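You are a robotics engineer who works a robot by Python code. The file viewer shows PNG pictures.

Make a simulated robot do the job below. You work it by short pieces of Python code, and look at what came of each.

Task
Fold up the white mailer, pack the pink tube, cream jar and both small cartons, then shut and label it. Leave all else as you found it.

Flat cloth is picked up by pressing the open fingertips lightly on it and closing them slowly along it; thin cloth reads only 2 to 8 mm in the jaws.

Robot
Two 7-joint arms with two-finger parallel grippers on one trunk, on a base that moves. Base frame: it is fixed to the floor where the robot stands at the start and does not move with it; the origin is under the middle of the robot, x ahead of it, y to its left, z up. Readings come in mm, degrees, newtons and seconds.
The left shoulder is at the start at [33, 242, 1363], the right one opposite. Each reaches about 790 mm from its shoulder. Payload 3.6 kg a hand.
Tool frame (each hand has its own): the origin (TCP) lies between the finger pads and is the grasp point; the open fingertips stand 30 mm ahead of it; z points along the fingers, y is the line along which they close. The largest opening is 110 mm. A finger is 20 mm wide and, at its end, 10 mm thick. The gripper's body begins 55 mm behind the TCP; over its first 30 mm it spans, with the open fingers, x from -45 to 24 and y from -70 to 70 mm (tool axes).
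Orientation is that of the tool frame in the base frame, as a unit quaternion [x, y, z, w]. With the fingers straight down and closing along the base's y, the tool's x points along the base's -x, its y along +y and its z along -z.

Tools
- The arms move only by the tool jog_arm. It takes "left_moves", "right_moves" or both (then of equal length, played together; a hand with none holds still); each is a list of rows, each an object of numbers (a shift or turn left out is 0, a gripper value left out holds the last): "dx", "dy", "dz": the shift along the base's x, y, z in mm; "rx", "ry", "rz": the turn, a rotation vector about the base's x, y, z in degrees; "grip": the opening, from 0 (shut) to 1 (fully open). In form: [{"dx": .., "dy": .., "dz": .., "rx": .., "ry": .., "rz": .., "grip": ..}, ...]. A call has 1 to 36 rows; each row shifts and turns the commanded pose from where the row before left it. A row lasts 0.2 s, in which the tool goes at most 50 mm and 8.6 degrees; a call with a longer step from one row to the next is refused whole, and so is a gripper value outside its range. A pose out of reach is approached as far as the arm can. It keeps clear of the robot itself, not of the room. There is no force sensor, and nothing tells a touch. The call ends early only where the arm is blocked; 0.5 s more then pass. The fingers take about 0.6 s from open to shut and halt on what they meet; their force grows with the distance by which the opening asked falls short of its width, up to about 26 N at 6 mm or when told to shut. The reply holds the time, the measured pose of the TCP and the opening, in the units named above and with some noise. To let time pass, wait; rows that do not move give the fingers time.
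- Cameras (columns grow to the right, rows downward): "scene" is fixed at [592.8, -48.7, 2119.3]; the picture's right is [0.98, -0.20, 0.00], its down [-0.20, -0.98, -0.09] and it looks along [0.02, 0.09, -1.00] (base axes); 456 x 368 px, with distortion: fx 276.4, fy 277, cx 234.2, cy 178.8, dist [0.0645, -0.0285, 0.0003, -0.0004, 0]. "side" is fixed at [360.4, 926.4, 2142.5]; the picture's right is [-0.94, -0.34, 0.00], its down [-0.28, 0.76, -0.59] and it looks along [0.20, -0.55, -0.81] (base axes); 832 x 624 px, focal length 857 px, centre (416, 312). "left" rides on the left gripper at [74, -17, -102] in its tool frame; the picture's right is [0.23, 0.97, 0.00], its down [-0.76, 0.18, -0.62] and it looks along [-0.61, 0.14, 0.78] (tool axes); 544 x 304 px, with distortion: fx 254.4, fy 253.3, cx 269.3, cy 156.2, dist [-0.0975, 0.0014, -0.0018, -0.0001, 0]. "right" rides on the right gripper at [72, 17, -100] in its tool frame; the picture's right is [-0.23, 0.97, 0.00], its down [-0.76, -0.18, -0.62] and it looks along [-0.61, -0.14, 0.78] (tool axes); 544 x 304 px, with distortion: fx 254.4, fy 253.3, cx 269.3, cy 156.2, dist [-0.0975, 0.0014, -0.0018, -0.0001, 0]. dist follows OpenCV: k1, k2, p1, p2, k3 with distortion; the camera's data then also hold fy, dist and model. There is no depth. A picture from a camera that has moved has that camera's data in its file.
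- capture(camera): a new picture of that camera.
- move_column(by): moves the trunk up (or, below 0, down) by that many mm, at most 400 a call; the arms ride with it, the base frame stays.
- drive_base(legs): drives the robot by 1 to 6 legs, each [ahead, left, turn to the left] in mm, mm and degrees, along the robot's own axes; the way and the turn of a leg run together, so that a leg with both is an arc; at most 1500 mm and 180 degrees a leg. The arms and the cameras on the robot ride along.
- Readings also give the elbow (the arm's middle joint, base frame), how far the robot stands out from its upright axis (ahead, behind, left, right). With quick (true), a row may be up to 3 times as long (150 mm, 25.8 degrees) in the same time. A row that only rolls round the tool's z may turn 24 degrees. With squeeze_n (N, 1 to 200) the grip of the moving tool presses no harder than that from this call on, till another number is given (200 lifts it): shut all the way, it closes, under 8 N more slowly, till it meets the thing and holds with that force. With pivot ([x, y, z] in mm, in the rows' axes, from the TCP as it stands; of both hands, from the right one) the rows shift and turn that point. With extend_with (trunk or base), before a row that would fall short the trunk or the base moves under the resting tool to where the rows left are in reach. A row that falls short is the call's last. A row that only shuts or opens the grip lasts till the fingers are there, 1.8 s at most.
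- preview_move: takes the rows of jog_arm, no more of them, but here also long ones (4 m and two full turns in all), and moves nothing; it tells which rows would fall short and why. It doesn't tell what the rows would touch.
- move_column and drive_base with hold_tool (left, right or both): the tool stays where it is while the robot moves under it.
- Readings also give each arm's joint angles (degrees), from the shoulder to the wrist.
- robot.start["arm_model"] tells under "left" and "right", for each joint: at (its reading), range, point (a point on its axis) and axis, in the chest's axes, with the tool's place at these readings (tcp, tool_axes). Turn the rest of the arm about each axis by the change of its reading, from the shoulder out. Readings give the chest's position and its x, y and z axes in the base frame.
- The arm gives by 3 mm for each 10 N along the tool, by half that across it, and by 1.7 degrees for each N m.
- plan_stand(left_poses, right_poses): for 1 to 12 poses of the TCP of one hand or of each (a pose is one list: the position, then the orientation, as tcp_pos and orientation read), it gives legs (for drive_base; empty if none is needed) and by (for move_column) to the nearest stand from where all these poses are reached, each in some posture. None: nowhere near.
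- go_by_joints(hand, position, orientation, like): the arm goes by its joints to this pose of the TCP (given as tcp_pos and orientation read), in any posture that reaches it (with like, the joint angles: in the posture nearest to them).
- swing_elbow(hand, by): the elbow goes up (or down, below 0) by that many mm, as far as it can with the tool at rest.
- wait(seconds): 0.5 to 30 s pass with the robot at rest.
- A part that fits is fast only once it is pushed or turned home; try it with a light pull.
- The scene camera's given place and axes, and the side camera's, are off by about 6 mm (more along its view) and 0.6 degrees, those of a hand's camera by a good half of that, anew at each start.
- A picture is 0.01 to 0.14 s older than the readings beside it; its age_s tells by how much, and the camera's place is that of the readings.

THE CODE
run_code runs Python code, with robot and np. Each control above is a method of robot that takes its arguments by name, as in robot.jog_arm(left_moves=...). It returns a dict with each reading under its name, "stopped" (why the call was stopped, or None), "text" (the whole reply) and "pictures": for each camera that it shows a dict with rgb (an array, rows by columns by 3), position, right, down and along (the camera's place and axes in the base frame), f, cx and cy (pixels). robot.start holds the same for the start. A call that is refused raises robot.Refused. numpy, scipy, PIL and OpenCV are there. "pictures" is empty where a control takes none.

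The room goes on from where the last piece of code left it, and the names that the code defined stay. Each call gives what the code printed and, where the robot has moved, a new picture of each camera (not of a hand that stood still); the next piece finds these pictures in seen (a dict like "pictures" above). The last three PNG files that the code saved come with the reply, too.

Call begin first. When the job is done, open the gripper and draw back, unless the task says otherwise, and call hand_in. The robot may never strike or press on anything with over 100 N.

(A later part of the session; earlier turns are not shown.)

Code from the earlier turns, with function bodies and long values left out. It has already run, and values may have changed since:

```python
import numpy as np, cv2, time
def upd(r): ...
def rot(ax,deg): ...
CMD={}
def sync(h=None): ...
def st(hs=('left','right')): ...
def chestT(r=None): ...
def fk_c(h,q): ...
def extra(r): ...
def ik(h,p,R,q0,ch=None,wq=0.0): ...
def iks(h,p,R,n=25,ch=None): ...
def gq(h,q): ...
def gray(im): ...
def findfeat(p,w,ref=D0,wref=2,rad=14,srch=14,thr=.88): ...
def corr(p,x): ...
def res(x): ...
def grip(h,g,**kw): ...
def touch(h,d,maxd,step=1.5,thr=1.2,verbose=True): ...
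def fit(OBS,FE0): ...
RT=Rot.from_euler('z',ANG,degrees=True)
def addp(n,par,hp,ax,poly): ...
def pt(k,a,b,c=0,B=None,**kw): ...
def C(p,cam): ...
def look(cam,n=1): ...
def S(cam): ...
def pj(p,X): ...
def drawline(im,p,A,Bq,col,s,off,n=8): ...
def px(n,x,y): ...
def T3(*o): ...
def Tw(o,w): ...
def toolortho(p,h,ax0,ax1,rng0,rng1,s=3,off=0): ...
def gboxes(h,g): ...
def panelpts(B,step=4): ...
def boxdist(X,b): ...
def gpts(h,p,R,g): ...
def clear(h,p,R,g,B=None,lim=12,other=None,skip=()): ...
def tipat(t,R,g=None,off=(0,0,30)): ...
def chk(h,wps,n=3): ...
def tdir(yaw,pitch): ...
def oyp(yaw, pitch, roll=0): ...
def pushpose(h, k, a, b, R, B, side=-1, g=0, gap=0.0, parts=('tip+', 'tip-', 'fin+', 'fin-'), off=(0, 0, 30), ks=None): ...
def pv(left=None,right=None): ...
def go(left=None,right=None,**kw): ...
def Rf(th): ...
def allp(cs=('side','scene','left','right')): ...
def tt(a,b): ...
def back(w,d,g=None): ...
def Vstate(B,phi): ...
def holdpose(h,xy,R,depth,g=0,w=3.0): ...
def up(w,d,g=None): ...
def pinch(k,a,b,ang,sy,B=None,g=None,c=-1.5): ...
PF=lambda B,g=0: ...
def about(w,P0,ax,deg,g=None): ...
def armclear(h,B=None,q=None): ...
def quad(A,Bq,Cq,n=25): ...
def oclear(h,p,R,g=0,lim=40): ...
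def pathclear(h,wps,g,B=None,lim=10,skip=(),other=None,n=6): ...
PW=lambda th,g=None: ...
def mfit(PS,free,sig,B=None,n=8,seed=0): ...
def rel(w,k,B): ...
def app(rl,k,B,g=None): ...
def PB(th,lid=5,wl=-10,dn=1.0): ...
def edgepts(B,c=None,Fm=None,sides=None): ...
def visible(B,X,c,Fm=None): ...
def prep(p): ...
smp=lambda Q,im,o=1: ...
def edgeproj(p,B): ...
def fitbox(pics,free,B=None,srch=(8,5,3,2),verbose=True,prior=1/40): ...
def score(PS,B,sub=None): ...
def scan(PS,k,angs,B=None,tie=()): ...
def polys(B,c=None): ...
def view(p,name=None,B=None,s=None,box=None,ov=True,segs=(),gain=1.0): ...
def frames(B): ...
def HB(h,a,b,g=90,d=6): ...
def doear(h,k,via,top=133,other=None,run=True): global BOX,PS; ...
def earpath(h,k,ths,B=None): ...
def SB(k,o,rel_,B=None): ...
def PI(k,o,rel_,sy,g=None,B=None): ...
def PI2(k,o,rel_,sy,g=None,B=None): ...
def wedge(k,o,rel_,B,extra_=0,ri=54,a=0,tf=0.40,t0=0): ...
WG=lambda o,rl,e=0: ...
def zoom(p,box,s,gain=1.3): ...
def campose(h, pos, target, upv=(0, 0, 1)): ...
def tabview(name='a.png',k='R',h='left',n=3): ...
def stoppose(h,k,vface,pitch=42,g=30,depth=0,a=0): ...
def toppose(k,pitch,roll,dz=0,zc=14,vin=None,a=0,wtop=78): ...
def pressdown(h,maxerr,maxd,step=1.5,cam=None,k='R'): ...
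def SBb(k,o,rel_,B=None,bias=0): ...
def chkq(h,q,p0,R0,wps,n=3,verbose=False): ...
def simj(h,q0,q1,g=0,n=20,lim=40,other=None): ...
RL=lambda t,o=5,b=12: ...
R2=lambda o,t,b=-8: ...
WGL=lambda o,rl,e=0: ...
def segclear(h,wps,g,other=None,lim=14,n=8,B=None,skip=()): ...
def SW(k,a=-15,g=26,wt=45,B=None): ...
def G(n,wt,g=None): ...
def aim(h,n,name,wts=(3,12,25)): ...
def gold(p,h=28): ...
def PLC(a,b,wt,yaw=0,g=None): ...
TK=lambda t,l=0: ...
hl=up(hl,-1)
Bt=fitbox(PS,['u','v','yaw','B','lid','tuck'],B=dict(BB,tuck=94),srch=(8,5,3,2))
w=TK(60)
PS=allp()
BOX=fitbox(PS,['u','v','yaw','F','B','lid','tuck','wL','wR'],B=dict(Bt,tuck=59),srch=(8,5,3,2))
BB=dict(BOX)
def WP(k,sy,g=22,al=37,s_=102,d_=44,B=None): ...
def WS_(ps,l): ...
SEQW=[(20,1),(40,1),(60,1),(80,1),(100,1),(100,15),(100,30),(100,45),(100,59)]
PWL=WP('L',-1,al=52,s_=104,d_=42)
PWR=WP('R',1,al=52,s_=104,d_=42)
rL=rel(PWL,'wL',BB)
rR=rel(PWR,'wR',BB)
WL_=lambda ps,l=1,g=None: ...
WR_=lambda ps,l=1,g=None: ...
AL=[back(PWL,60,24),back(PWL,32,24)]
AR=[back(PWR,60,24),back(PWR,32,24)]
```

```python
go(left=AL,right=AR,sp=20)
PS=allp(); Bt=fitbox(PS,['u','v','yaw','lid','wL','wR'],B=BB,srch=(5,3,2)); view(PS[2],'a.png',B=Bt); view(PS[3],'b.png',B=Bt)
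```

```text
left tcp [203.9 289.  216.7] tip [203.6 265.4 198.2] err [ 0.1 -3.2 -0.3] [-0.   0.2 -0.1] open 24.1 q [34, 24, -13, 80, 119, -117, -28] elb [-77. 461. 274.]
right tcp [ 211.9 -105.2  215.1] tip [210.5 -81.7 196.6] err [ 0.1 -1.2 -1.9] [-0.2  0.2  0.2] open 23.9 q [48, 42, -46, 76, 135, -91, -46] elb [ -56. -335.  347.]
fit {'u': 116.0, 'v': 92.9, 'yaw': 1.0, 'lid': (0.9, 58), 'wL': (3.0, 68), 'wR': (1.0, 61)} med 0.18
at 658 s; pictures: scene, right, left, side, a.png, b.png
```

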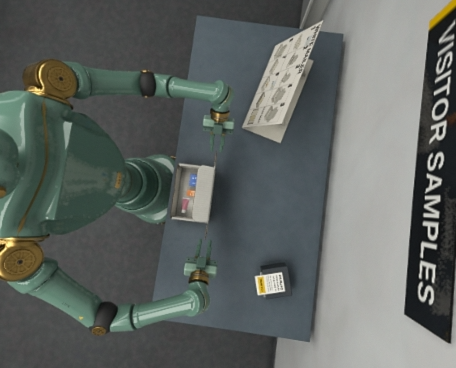

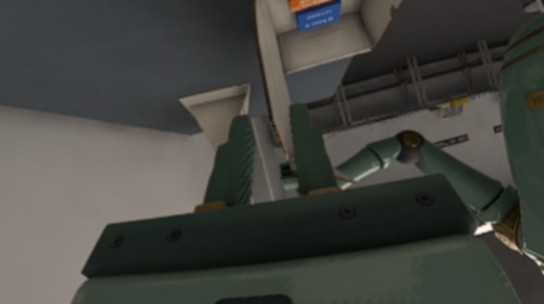

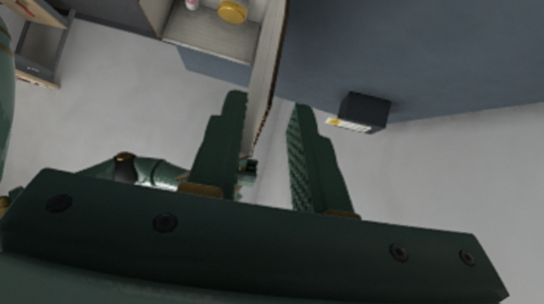

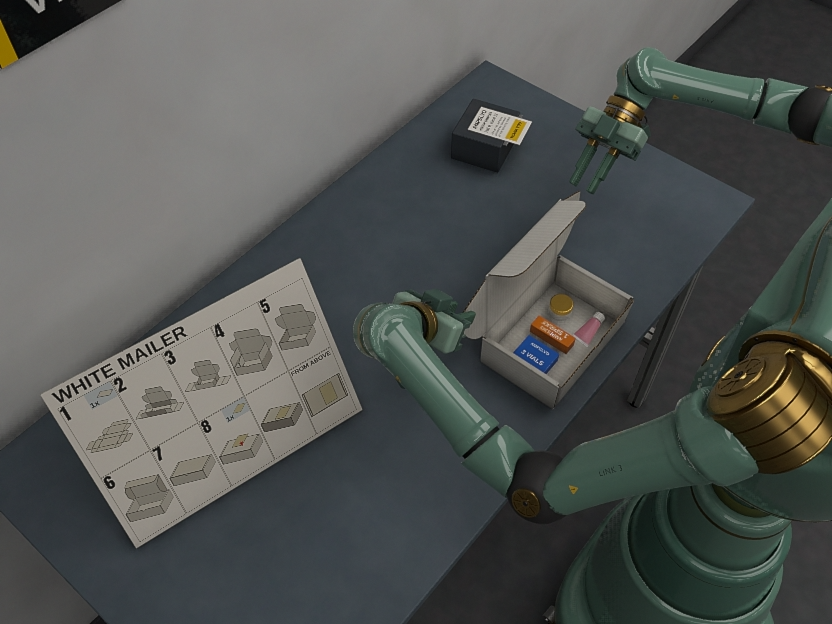

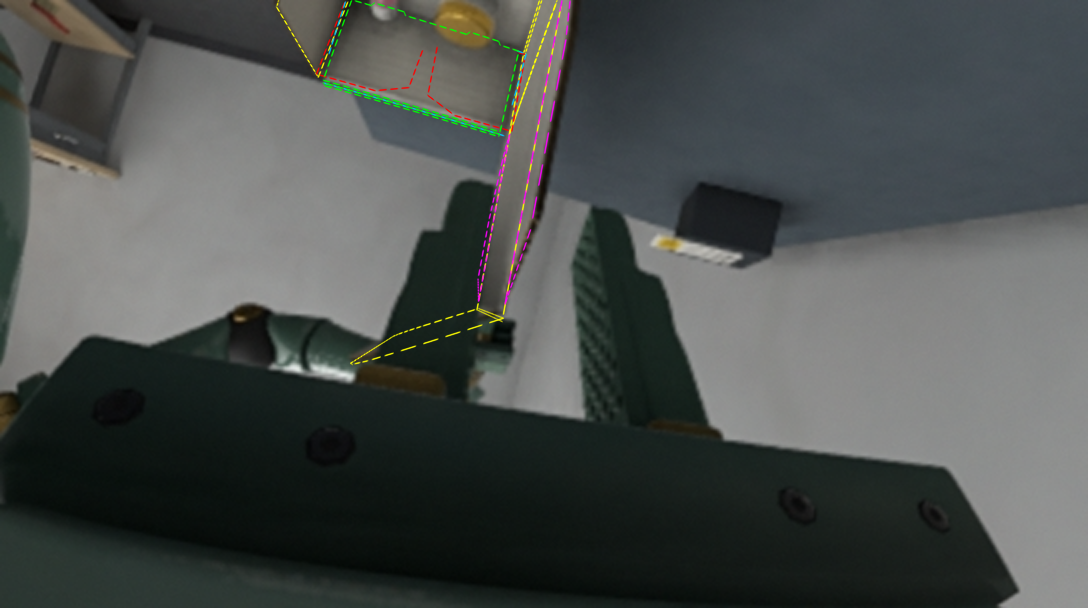

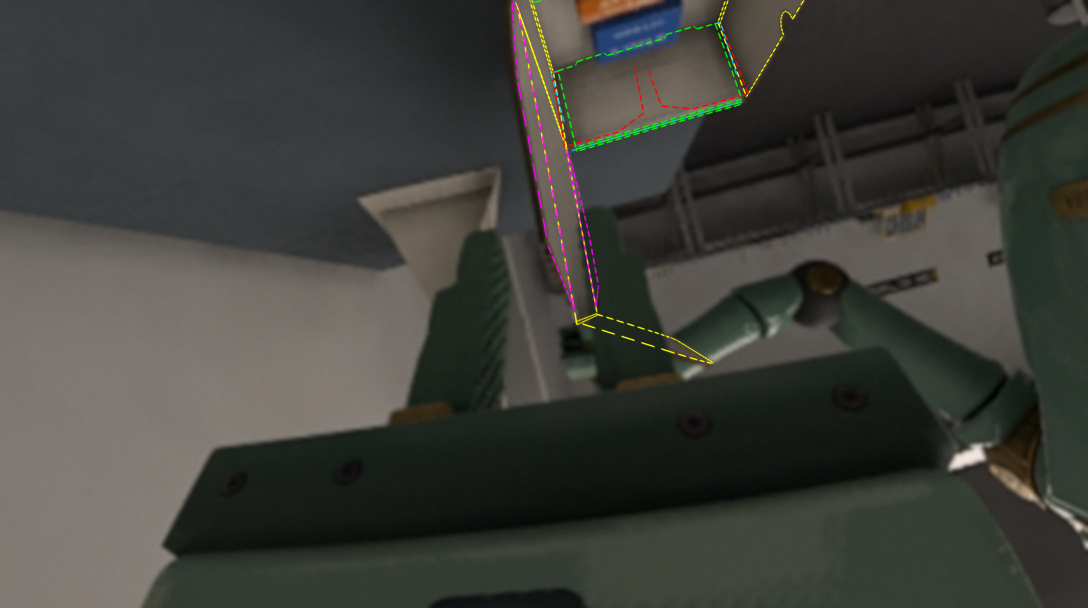

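```python
oL=np.array([0,2.,0]); oR=np.array([0,1.,1.]); sh=lambda w,o:(w[0]+o,w[1],w[2])
go(left=[sh(PWL,oL)],right=[sh(PWR,oR)],sp=10)
r=upd(robot.jog_arm(left_moves=[{'grip':0}],right_moves=[{'grip':0}])); st()
go(left=[sh(WL_(p),oL) for p in range(10,51,10)],right=[sh(WR_(p),oR) for p in range(10,51,10)],sp=10,asp=5)
go(left=[sh(WL_(p),oL) for p in (60,70,80,86,92)],right=[sh(WR_(p),oR) for p in (60,70,80,86,92)],sp=10,asp=5)
PS=allp(); Bt=fitbox(PS,['u','v','yaw','lid','wL','wR'],B=WS_(91,1),srch=(5,3,2)); view(PS[2],'a.png',B=Bt); view(PS[3],'b.png',B=Bt)
```

```text
left tcp [203.1 264.9 198.1] tip [202.8 241.3 179.6] err [-0.4 -4.1  0.8] [-0.   0.2 -0.1] open 22.0 q [33, 20, -14, 79, 115, -115, -30] elb [-79. 443. 264.]
right tcp [211.5 -77.9 197.4] tip [210.2 -54.3 178.9] err [ 1.  -0.1 -0.9] [-0.   0.3  0.1] open 21.5 q [46, 39, -47, 76, 131, -88, -46] elb [ -55. -322.  337.]
left tcp [203.6 266.6 196.4] tip [203.3 243.  177.9] err [ 0.1 -2.4 -0.9] [ 0.1  0.3 -0.1] open 2.1 q [33, 20, -14, 79, 115, -115, -30] elb [-78. 445. 265.]
right tcp [212.  -77.8 197.5] tip [210.7 -54.2 179. ] err [ 1.5 -0.  -0.8] [-0.1  0.2  0. ] open 2.1 q [46, 39, -47, 76, 131, -88, -46] elb [ -52. -323.  330.]
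left tcp [154.9 243.4 200.6] tip [172.  228.5 181. ] err [-0.6 -1.2 -0.1] [-0.1 -0.   0. ] open 2.1 q [5, 9, -7, 121, 61, -93, 6] elb [-209.  388.  196.]
right tcp [161.3 -55.3 202.3] tip [177.5 -39.7 182.5] err [-0.1 -0.   0.6] [-0.   0.3  0.4] open 2.1 q [25, 49, -44, 120, 59, -57, 28] elb [-141. -364.  310.]
left tcp [139.5 198.2 202.2] tip [161.9 199.4 182.3] err [-1.7 -1.6  0.4] [-0.  -0.5 -0.1] open 2.1 q [2, -3, -30, 123, 3, -97, 54] elb [-228.  305.  193.]
right tcp [145.1 -12.1 202.9] tip [167.4 -12.4 182.8] err [-0.1 -1.   0.1] [0.2 0.1 0.1] open 2.1 q [14, 17, -41, 124, 20, -106, 78] elb [-163. -212.  208.]
fit {'u': 117.6, 'v': 92.5, 'yaw': 0.9, 'lid': (1.3, 51), 'wL': (92.8, 40), 'wR': (90.2, 38)} med 0.2
at 665 s; pictures: scene, right, left, side, a.png, b.png
```

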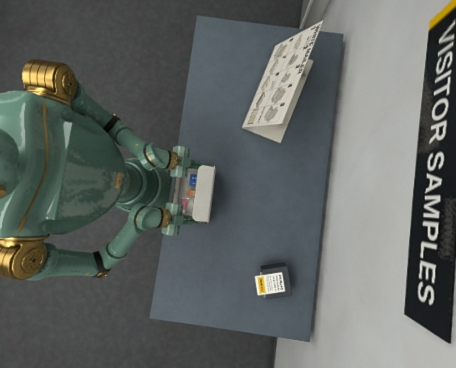

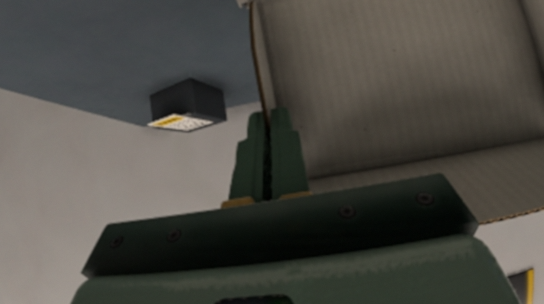

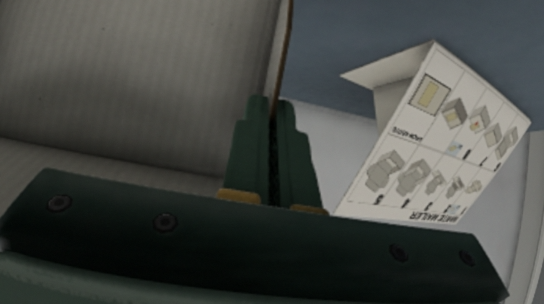

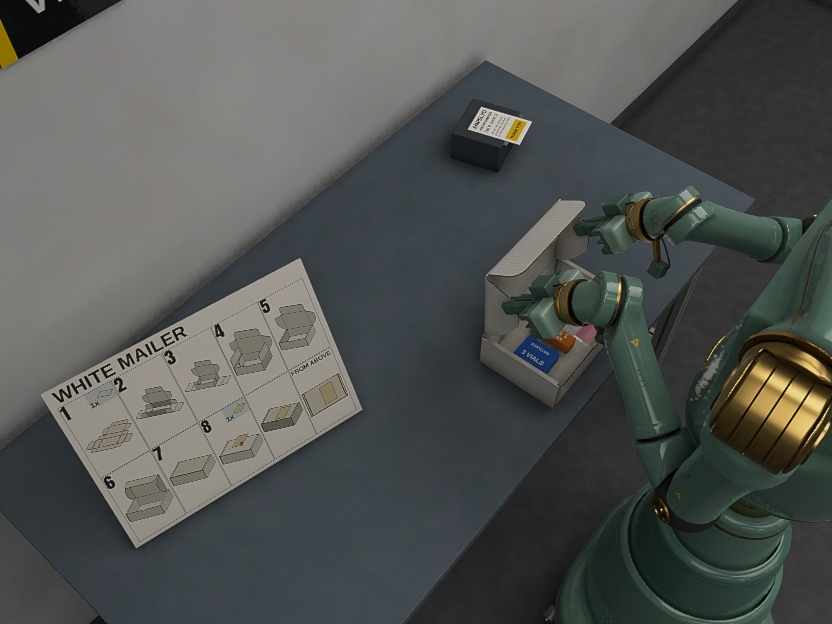

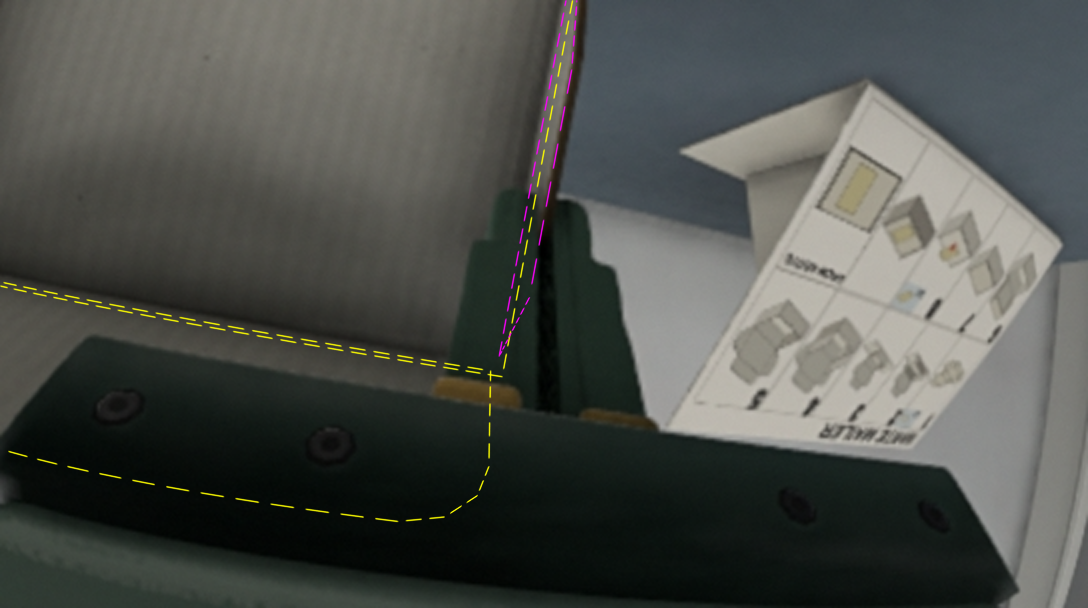

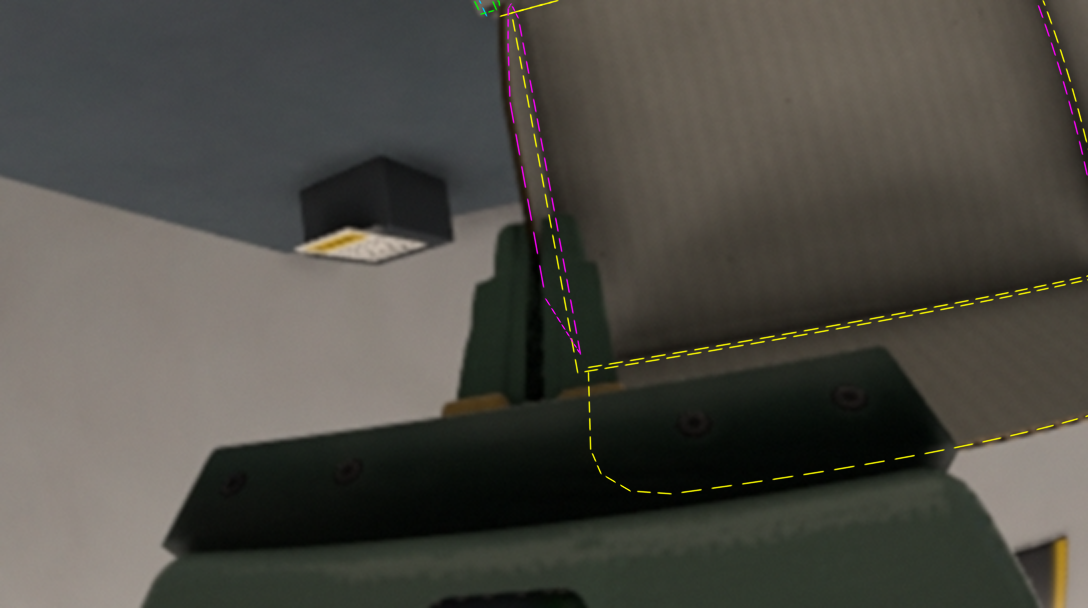

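```python
go(left=[sh(WL_(p),oL) for p in (84,74,65,57)],right=[sh(WR_(p),oR) for p in (84,74,65,57)],sp=10,asp=5,quiet=True)
r=upd(robot.jog_arm(left_moves=[{'grip':24/110}],right_moves=[{'grip':24/110}]))
go(left=[back(sh(WL_(57),oL),60,24)],right=[back(sh(WR_(57),oR),60,24)],sp=15)
PS=allp(); BOX=fitbox(PS,['u','v','yaw','F','lid','tuck','wL','wR'],B=dict(Bt,wL=57,wR=57),srch=(8,5,3,2)); view(PS[0],'a.png'); BB=dict(BOX)
SEQ3=[(70,1),(85,1),(99,1),(99,15),(99,30),(99,45),(99,57)]
ch0=chestT()
for backby in (0,90):
  ch=(ch0[0]+RT.apply([-backby,0,0]),ch0[1])
  for al in (42,):
    P1=WP('L',1,al=al,s_=104,d_=42); P2=WP('R',-1,al=al,s_=104,d_=42); r1=rel(P1,'wL',BB); r2=rel(P2,'wR',BB)
    for ps,l in SEQ3[2::2]:
        Bx=WS_(ps,l); a=app(r1,'wL',Bx,3); b=app(r2,'wR',Bx,3)
        print(ps,l,(a[0]-a[1].apply([0,0,190])).round(),clear('left',*a,Bx,14,other=b,skip=('wL',))[:4])
    for h,P,rr,k in(('left',P1,r1,'wL'),('right',P2,r2,'wR')):
        for q0 in ([30,50,-50,110,50,-70,-150],[40,50,-80,110,20,-70,-130],[20,30,-30,110,60,-90,170],[30,50,-60,110,-120,70,20]):
            q,e=ik(h,P[0],P[1],q0,ch); out=[(round(e,2),q.round().astype(int).tolist())]
            for s in SEQ3:
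                w=app(rr,k,WS_(*s)); q,e=ik(h,w[0],w[1],q,ch)
            print(backby,h,out,round(e,2),q.round().astype(int).tolist())
```

```text
left tcp [113.2 260.2 239.3] tip [131.9 247.6 219.5] err [-0.2 -2.9 -1.3] [-0.  -0.1 -0.2] open 24.2 q [4, 28, -17, 136, 57, -90, 33] elb [-219.  481.  225.]
right tcp [119.2 -75.8 241.1] tip [137.2 -62.5 221.2] err [-0.8 -0.4 -0.5] [0.1 0.3 0.2] open 24.2 q [18, 55, -37, 134, 54, -67, 46] elb [-171. -387.  320.]
fit {'u': 117.8, 'v': 91.9, 'yaw': 1.0, 'F': (86.8, 87), 'lid': (1.5, 117), 'tuck': (61.7, 143), 'wL': (57.1, 87), 'wR': (55.8, 75)} med 0.22
99 1 [ 32. 168. 355.] [(10.9, 'body', 'tuck')]
99 30 [-82. 166. 238.] [(10.9, 'body', 'tuck')]
99 57 [-126.  165.   92.] [(10.9, 'body', 'tuck')]
0 left [(np.float64(0.0), [32, 40, -48, 121, 58, -83, -129])] 0.0 [18, 21, -88, 91, -41, -110, -29]
0 left [(np.float64(0.0), [48, 48, -69, 121, 56, -72, -119])] 0.0 [28, 20, -101, 91, -24, -124, -18]
0 left [(np.float64(0.15), [8, -22, 8, 121, 42, -116, 171])] 0.0 [-22, -6, -27, 91, 32, 47, 119]
0 left [(np.float64(0.0), [88, 47, -116, 121, -162, 52, 57])] 0.85 [84, -22, -146, 101, -163, 133, 145]
0 right [(np.float64(0.0), [32, 45, -47, 121, 62, -77, -135])] 0.0 [16, 25, -85, 93, -45, -105, -30]
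0 right [(np.float64(0.0), [50, 53, -70, 121, 59, -65, -126])] 0.0 [27, 25, -100, 93, -28, -120, -19]
0 right [(np.float64(0.1), [11, -22, 13, 121, 48, -122, 171])] 0.0 [-24, -5, -23, 93, 29, 42, 125]
0 right [(np.float64(0.0), [46, 52, -65, 121, -157, 67, 15])] 0.87 [86, -22, -146, 105, -163, 132, 148]
99 1 [ 32. 168. 355.] [(10.9, 'body', 'tuck')]
99 30 [-82. 166. 238.] [(10.9, 'body', 'tuck')]
99 57 [-126.  165.   92.] [(10.9, 'body', 'tuck')]
90 left [(np.float64(0.0), [41, 32, -48, 101, 63, -77, -142])] 0.0 [23, 17, -79, 80, -46, -93, -34]
90 left [(np.float64(0.0), [57, 40, -70, 101, 64, -64, -133])] 0.0 [34, 17, -95, 80, -27, -107, -23]
90 left [(np.float64(0.06), [25, -22, 14, 101, 36, -110, 171])] 0.0 [-5, -4, -29, 80, 47, 48, 111]
90 left [(np.float64(0.0), [54, 39, -66, 101, -152, 66, 9])] 0.83 [86, -22, -146, 91, -163, 118, 142]
90 right [(np.float64(0.0), [42, 37, -48, 100, 68, -73, -148])] 0.0 [21, 21, -76, 83, -49, -89, -34]
90 right [(np.float64(0.0), [59, 44, -72, 100, 69, -59, -141])] 0.0 [33, 22, -94, 83, -30, -104, -23]
90 right [(np.float64(0.0), [27, -21, 18, 100, 41, -114, 170])] 0.0 [-6, 0, -28, 83, 50, 45, 113]
90 right [(np.float64(0.0), [53, 42, -64, 100, -146, 63, 2])] 0.89 [88, -22, -146, 96, -163, 118, 145]
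at 669 s; pictures: scene, right, left, side, a.png
```

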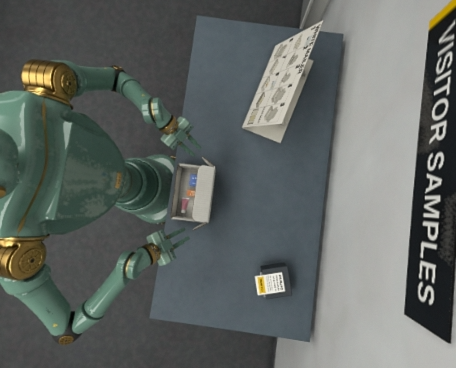

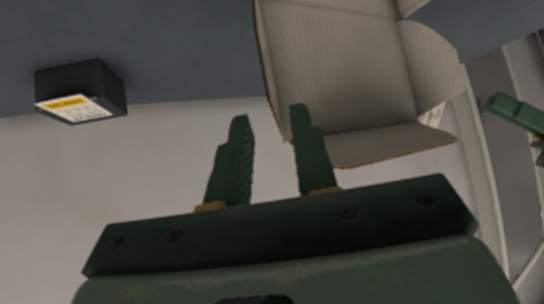

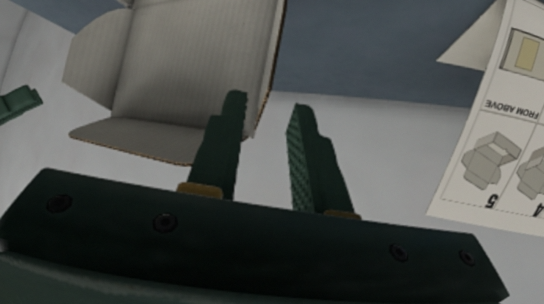

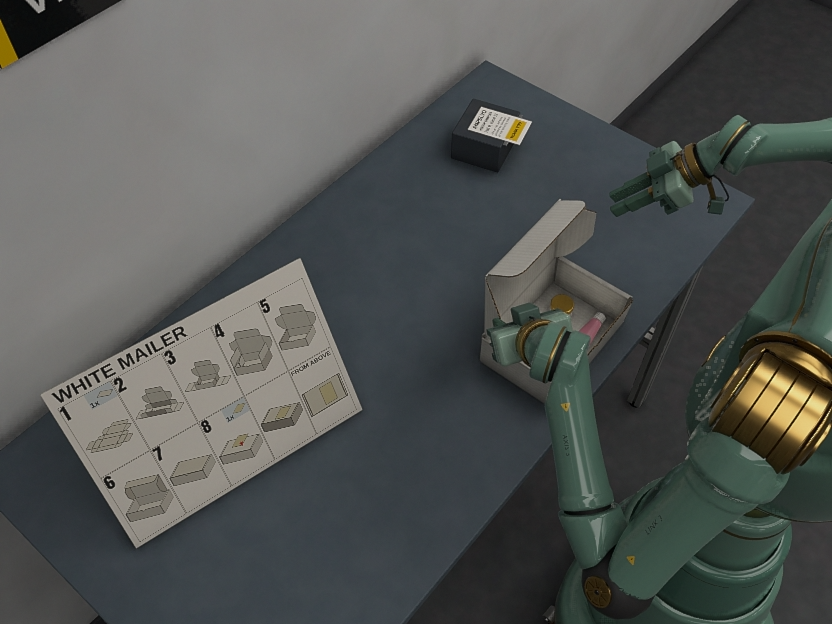

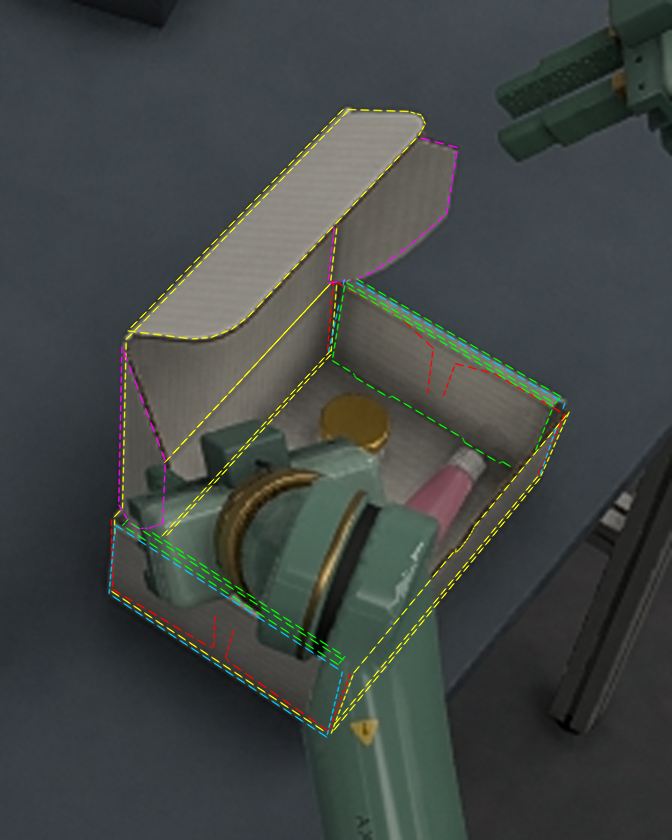

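```python
r=upd(robot.drive_base(legs=[[-80,-5,0]])); print(extra(r)); sync(); st()
P1=WP('L',1,al=42,s_=104,d_=42,g=24); P2=WP('R',-1,al=42,s_=104,d_=42,g=24); r1=rel(P1,'wL',BB); r2=rel(P2,'wR',BB)
W1=lambda ps,l=None,g=None: app(r1,'wL',WS_(ps,BB['lid'] if l is None else l),g); W2=lambda ps,l=None,g=None: app(r2,'wR',WS_(ps,BB['lid'] if l is None else l),g)
pl,Rl=CMD['left']; pr,Rr=CMD['right']
AL=[(pl,Rl*rot('w',90)),(pl,Rl*rot('w',170)),back(P1,70),back(P1,33)]; AR=[(pr,Rr*rot('w',-90)),(pr,Rr*rot('w',-170)),back(P2,70),back(P2,33)]
print(pathclear('left',AL+[P1],24,lim=11),pathclear('right',AR+[P2],24,lim=11))
chk('left',AL+[P1]+[W1(*s) for s in SEQ3]); 
print(pv(left=AL+[P1]+[W1(*s) for s in SEQ3],right=AR+[P2]+[W2(*s) for s in SEQ3]))
```

```text
[]
left tcp [ 33.  256.3 239.9] tip [ 51.7 243.8 220.1] err [0. 0. 0.] [0. 0. 0.] open 24.2 q [4, 28, -17, 136, 57, -90, 33] elb [-297.  477.  226.]
right tcp [ 39.3 -80.4 240.1] tip [ 57.4 -67.1 220.3] err [0. 0. 0.] [0. 0. 0.] open 24.2 q [18, 55, -37, 134, 54, -66, 46] elb [-249. -394.  326.]
[] []
[ 33. 256. 240.] e 0.0 [17, 48, -36, 135, 51, -74, -41] marg 9 elb [-257.  558.  294.]
[ 33. 256. 240.] e 0.0 [32, 57, -55, 135, 46, -66, -110] marg 9 elb [-227.  588.  348.]
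[118. 258. 259.] e 0.0 [52, 49, -59, 117, 71, -76, -129] marg 27 elb [-153.  556.  368.]
[137. 245. 230.] e 0.0 [50, 44, -60, 110, 67, -73, -132] marg 34 elb [-144.  536.  352.]
[155. 234. 204.] e 0.0 [50, 40, -61, 104, 64, -69, -135] marg 37 elb [-136.  518.  339.]
[150. 221. 205.] e 0.0 [48, 35, -62, 106, 56, -82, -113] marg 38 elb [-129.  496.  325.]
[147. 205. 205.] e 0.0 [48, 27, -62, 106, 51, -99, -92] marg 38 elb [-118.  459.  309.]
[147. 190. 205.] e 0.0 [47, 18, -61, 101, 50, -115, -74] marg 41 elb [-110.  413.  295.]
[117. 189. 189.] e 0.0 [41, 23, -69, 109, 28, -108, -67] marg 35 elb [-138.  434.  276.]
[ 91. 189. 164.] e 0.0 [36, 25, -79, 108, 3, -103, -56] marg 36 elb [-164.  443.  261.]
[ 72. 189. 132.] e 0.0 [32, 23, -87, 97, -19, -102, -41] marg 46 elb [-183.  434.  245.]
[ 62. 188. 104.] e 0.0 [29, 19, -90, 82, -34, -104, -26] marg 42 elb [-196.  410.  230.]
every row is in reach
at 671 s; pictures: scene, right, left, side
```

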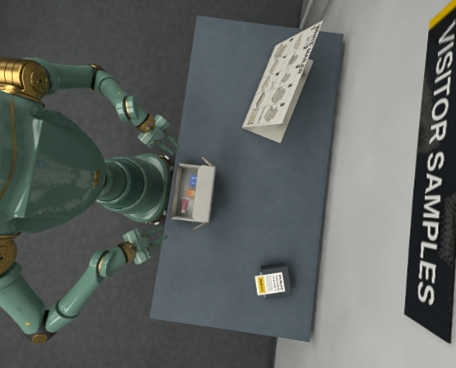

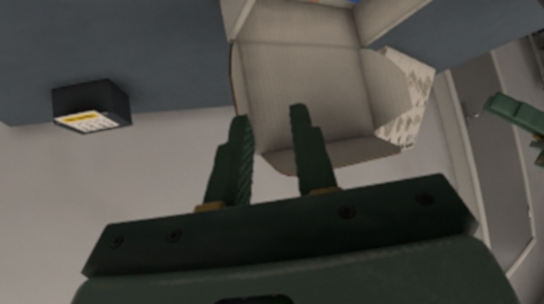

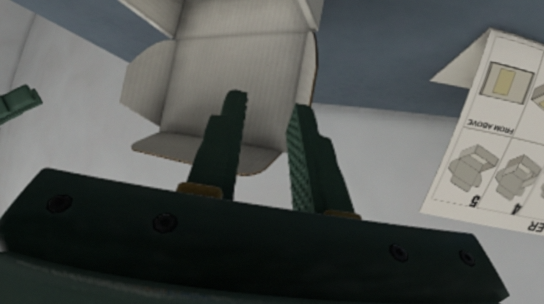

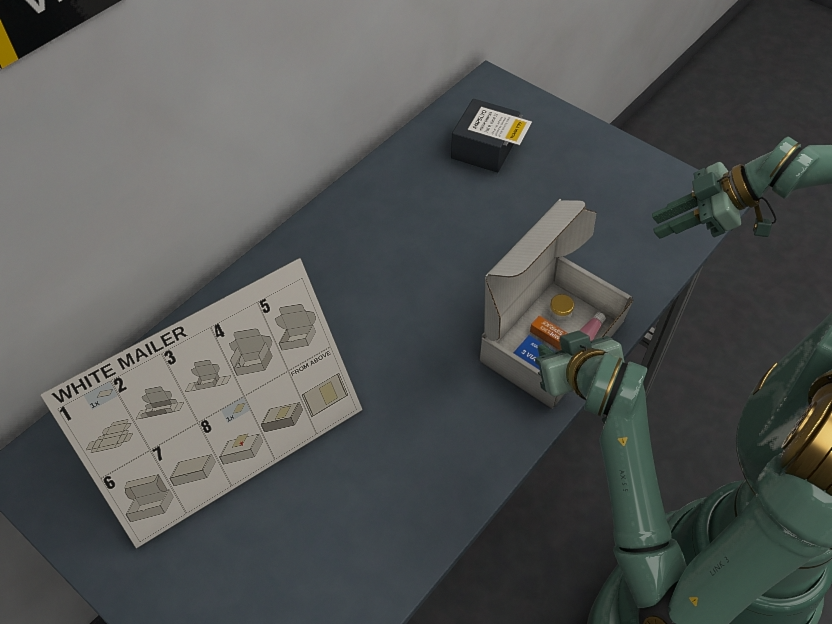

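```python
go(left=AL,right=AR,sp=20)
PS=allp(); Bt=fitbox(PS,['u','v','yaw','lid','wL','wR','tuck'],B=BB,srch=(5,3,2)); view(PS[2],'a.png',B=Bt); view(PS[3],'b.png',B=Bt)
print(pv(left=[P1]+[W1(*s) for s in SEQ3],right=[P2]+[W2(*s) for s in SEQ3]))
```

```text
left tcp [135.  244.6 229.5] tip [150.6 233.9 206.2] err [-2.3 -0.6 -0.3] [-0.2  0.2  0. ] open 24.2 q [50, 44, -60, 110, 67, -73, -133] elb [-148.  536.  349.]
right tcp [143.1 -61.9 230.4] tip [158.  -50.4 207. ] err [-0.7  0.4  0.6] [-0.2  0.3  0. ] open 24.2 q [64, 50, -77, 109, 70, -60, -134] elb [-128. -365.  404.]
fit {'u': 117.8, 'v': 91.8, 'yaw': 1.0, 'lid': (1.7, 58), 'wL': (57.3, 56), 'wR': (56.4, 74), 'tuck': (60.1, 149)} med 0.3
every row is in reach
at 678 s; pictures: scene, right, left, side, a.png, b.png
```

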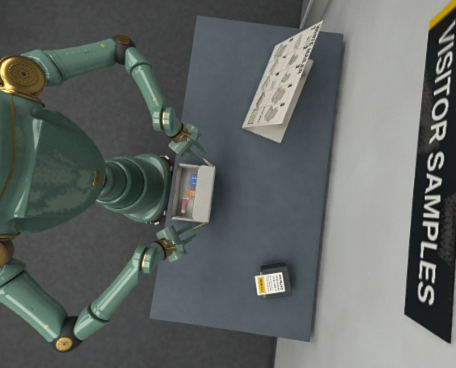

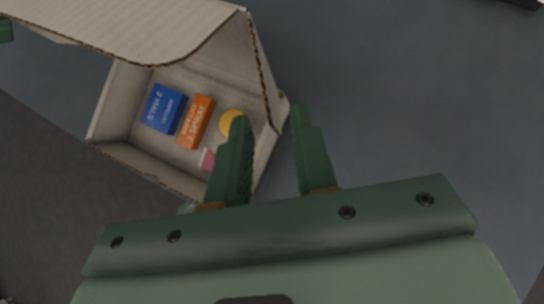

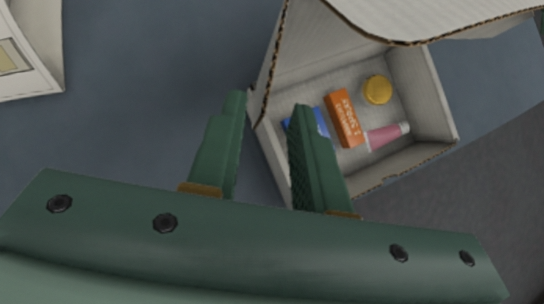

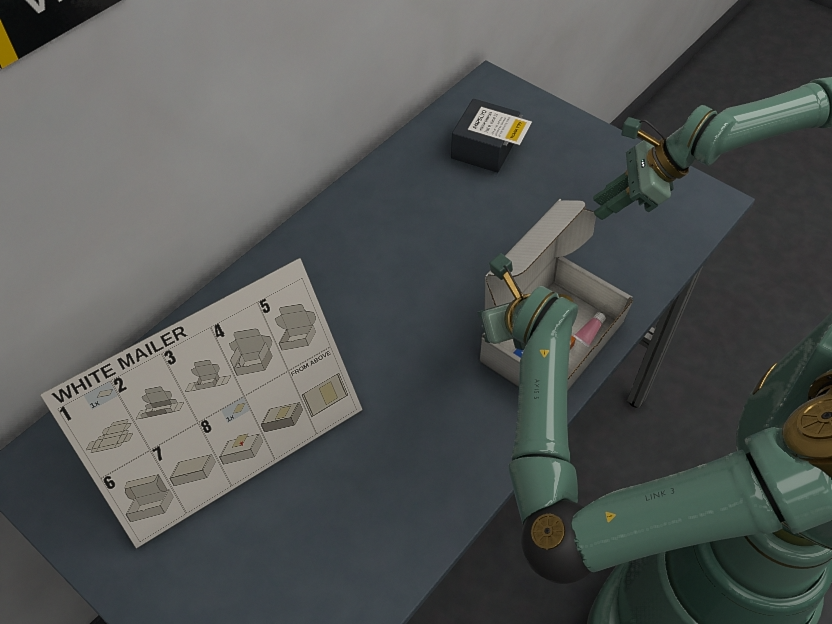

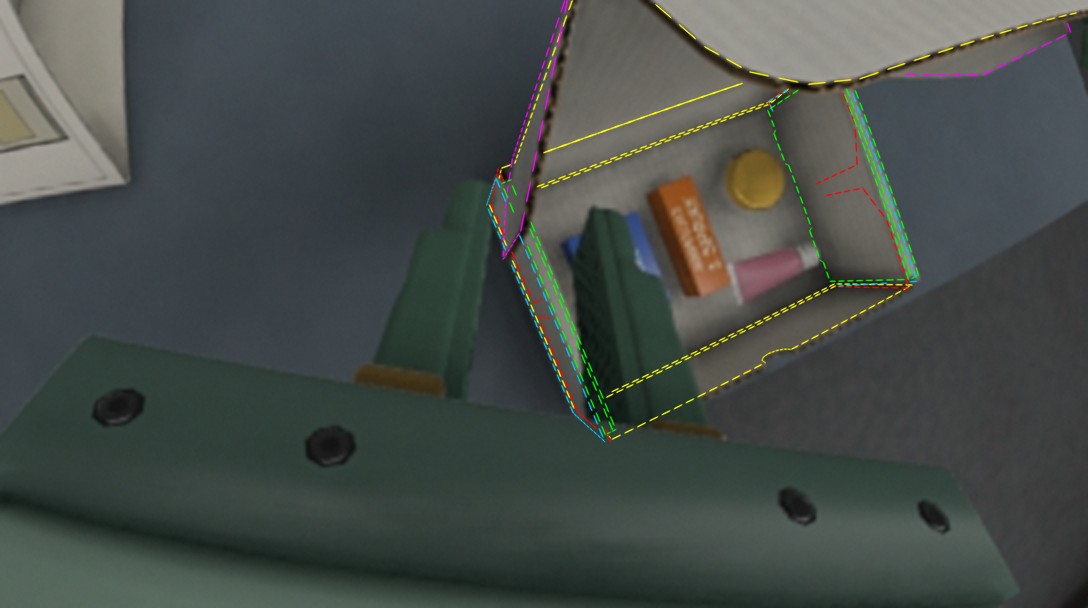

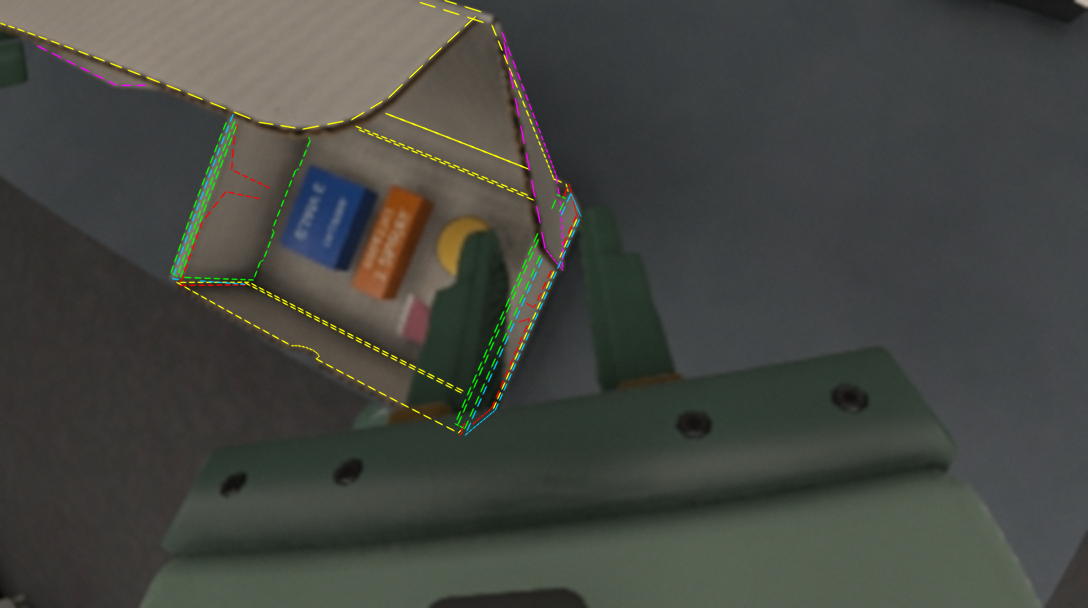

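```python
oL=np.array([1.5,.5,0]); oR=np.array([.5,0,0])
go(left=[sh(P1,oL)],right=[sh(P2,oR)],sp=10,quiet=True)
for _ in range(2): r=upd(robot.jog_arm(left_moves=[{'grip':0}],right_moves=[{'grip':0}]))
def both(seq,**kw): return go(left=[sh(W1(*s),oL) for s in seq],right=[sh(W2(*s),oR) for s in seq],**kw)
both([(66,),(75,),(84,),(92,),(99,),(99,8),(99,14),(99,20)],sp=10,asp=4)
PS=allp(); Bt=fitbox(PS,['u','v','yaw','pitch','B','lid','wL','wR'],B=WS_(99,20),srch=(5,3,2)); view(PS[2],'a.png',B=Bt); view(PS[3],'b.png',B=Bt); view(PS[0],'c.png',B=Bt)
```

```text
left tcp [107.7 189.5 182.7] tip [132.7 192.9 166.3] err [-1.6 -0.3  1.6] [ 0.2 -0.1 -0.5] open 2.0 q [39, 24, -72, 110, 20, -105, -65] elb [-150.  440.  274.]
right tcp [113.2  -6.7 180.7] tip [138.1  -9.3 164.3] err [ 1.4 -0.9 -0.4] [0.1 0.  0.2] open 2.1 q [50, 29, -84, 111, 26, -105, -55] elb [-110. -273.  312.]
fit {'u': 123.3, 'v': 91.4, 'yaw': 1.7, 'pitch': -0.1, 'B': (89.0, 25), 'lid': (15.7, 131), 'wL': (98.6, 68), 'wR': (99.0, 33)} med 0.3
at 685 s; pictures: scene, right, left, side, a.png, b.png, c.png
```

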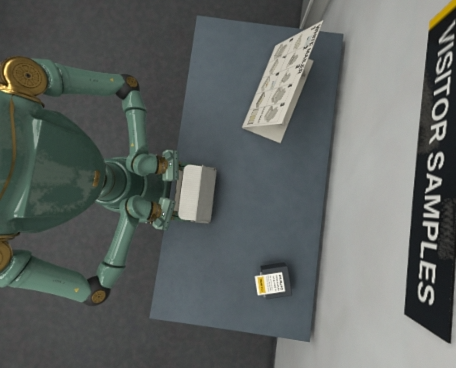

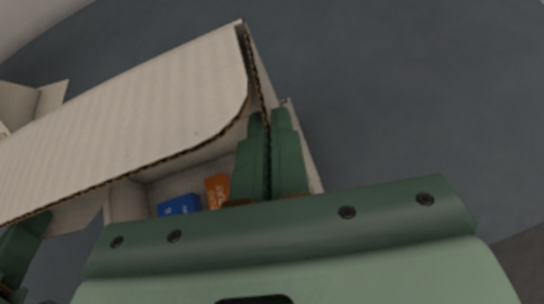

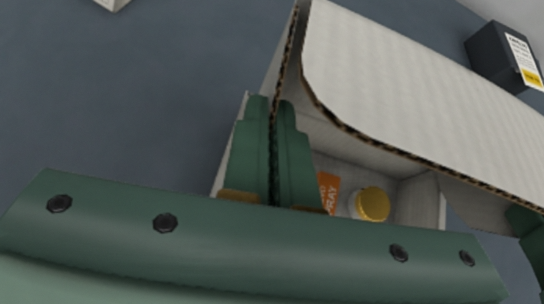

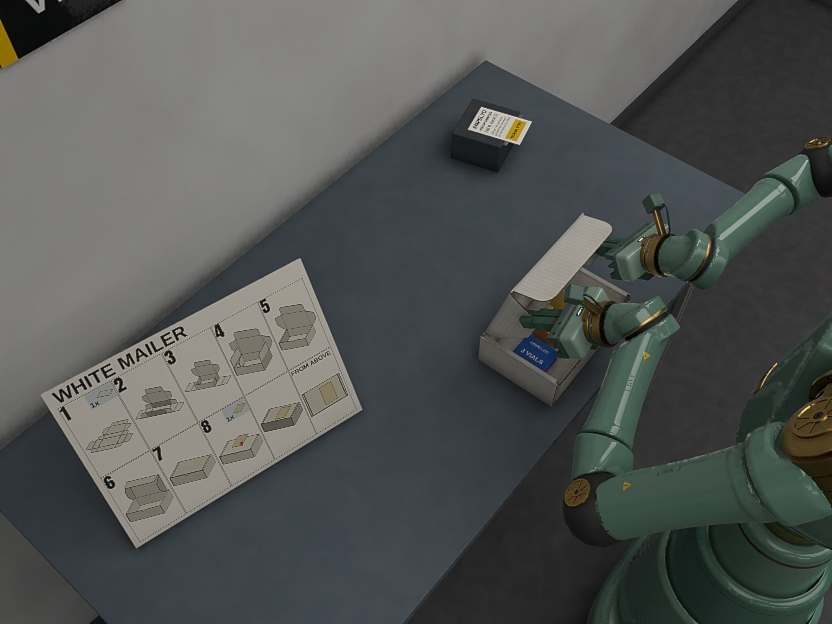

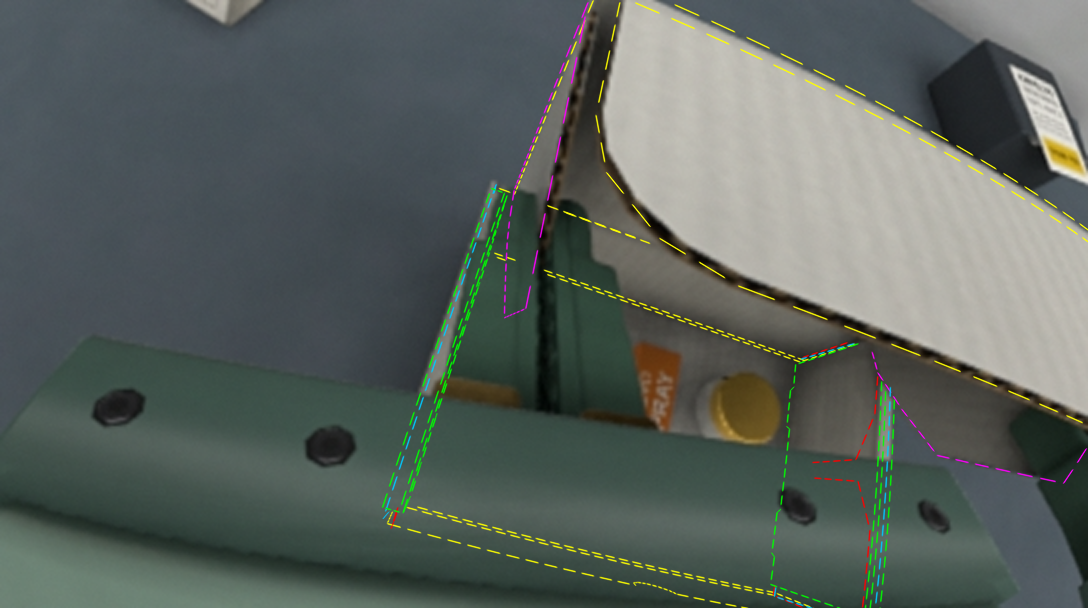

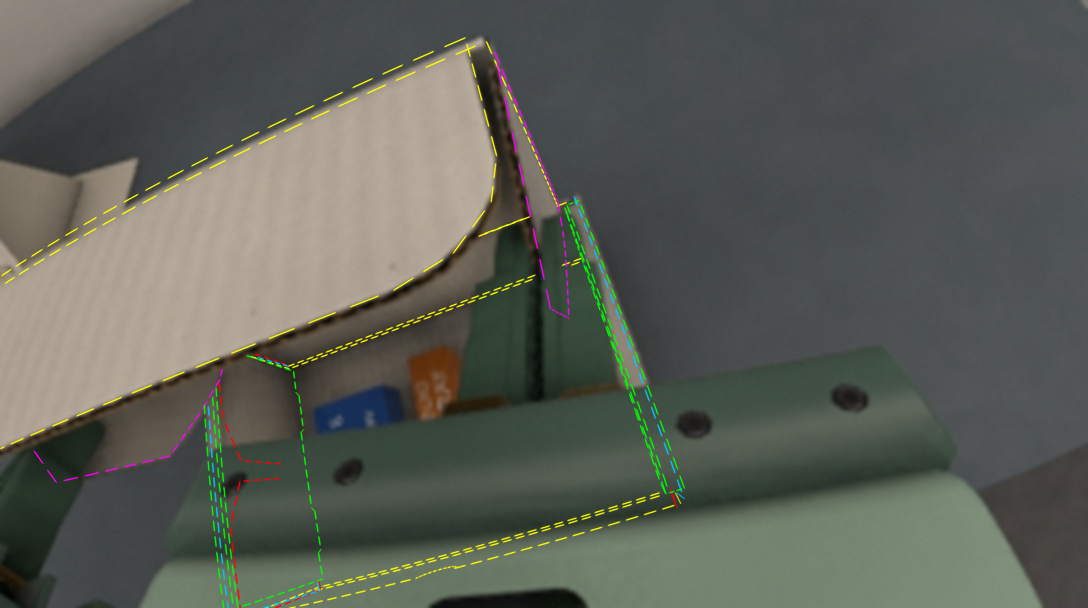

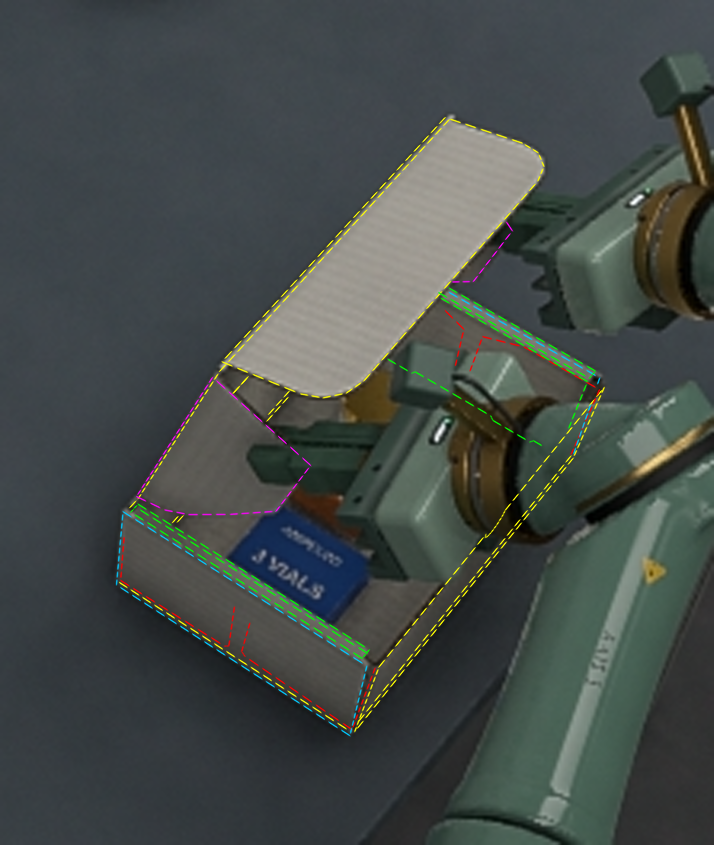

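```python
both([(99,l) for l in (26,32,38,44)],sp=10,asp=4)
PS=allp(); Bt=fitbox(PS,['u','v','yaw','pitch','B','lid'],B=dict(Bt,lid=Bt['lid']+24),srch=(5,3,2)); view(PS[0],'a.png',B=Bt)
ok=abs(Bt['pitch'])<2 and abs(Bt['B']+Bt['lid']-129)<4
if ok:
    both([(99,l) for l in (49,53,57)],sp=8,asp=3)
    PS=allp(); Bt=fitbox(PS,['u','v','yaw','pitch','B','lid','wL','wR'],B=dict(Bt,lid=Bt['lid']+13),srch=(5,3,2)); view(PS[0],'b.png',B=Bt); view(PS[3],'c.png',B=Bt)
```

```text
left tcp [ 73.5 188.5 134.8] tip [102.9 192.2 130. ] err [-0.6 -0.7  0.2] [ 0.3 -0.1  0. ] open 2.0 q [32, 23, -86, 98, -19, -101, -43] elb [-185.  433.  246.]
right tcp [ 76.8  -8.3 135.2] tip [106.3 -10.6 130.4] err [ 0.2 -1.8  0.6] [-0.   0.   0.5] open 2.1 q [40, 27, -96, 100, -11, -106, -34] elb [-151. -259.  270.]
fit {'u': 127.5, 'v': 91.1, 'yaw': 1.4, 'pitch': -0.4, 'B': (91.5, 27), 'lid': (36.8, 169)} med 0.32
left tcp [ 62.1 188.6 105.6] tip [ 91.8 192.2 107.7] err [-1.9 -0.4  1.1] [ 0.3 -0.3 -0.1] open 2.0 q [28, 19, -89, 82, -35, -103, -27] elb [-201.  413.  229.]
right tcp [ 67.5  -7.9 105. ] tip [ 97.3 -10.4 107. ] err [ 1.1 -1.2  0.5] [-0.  -0.2  0.3] open 2.1 q [35, 21, -99, 84, -26, -109, -20] elb [-167. -232.  246.]
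fit {'u': 127.8, 'v': 91.9, 'yaw': 1.6, 'pitch': -0.8, 'B': (91.4, 26), 'lid': (50.0, 165), 'wL': (98.2, 55), 'wR': (98.4, 44)} med 0.27
at 689 s; pictures: scene, right, left, side, a.png, b.png, c.png
```

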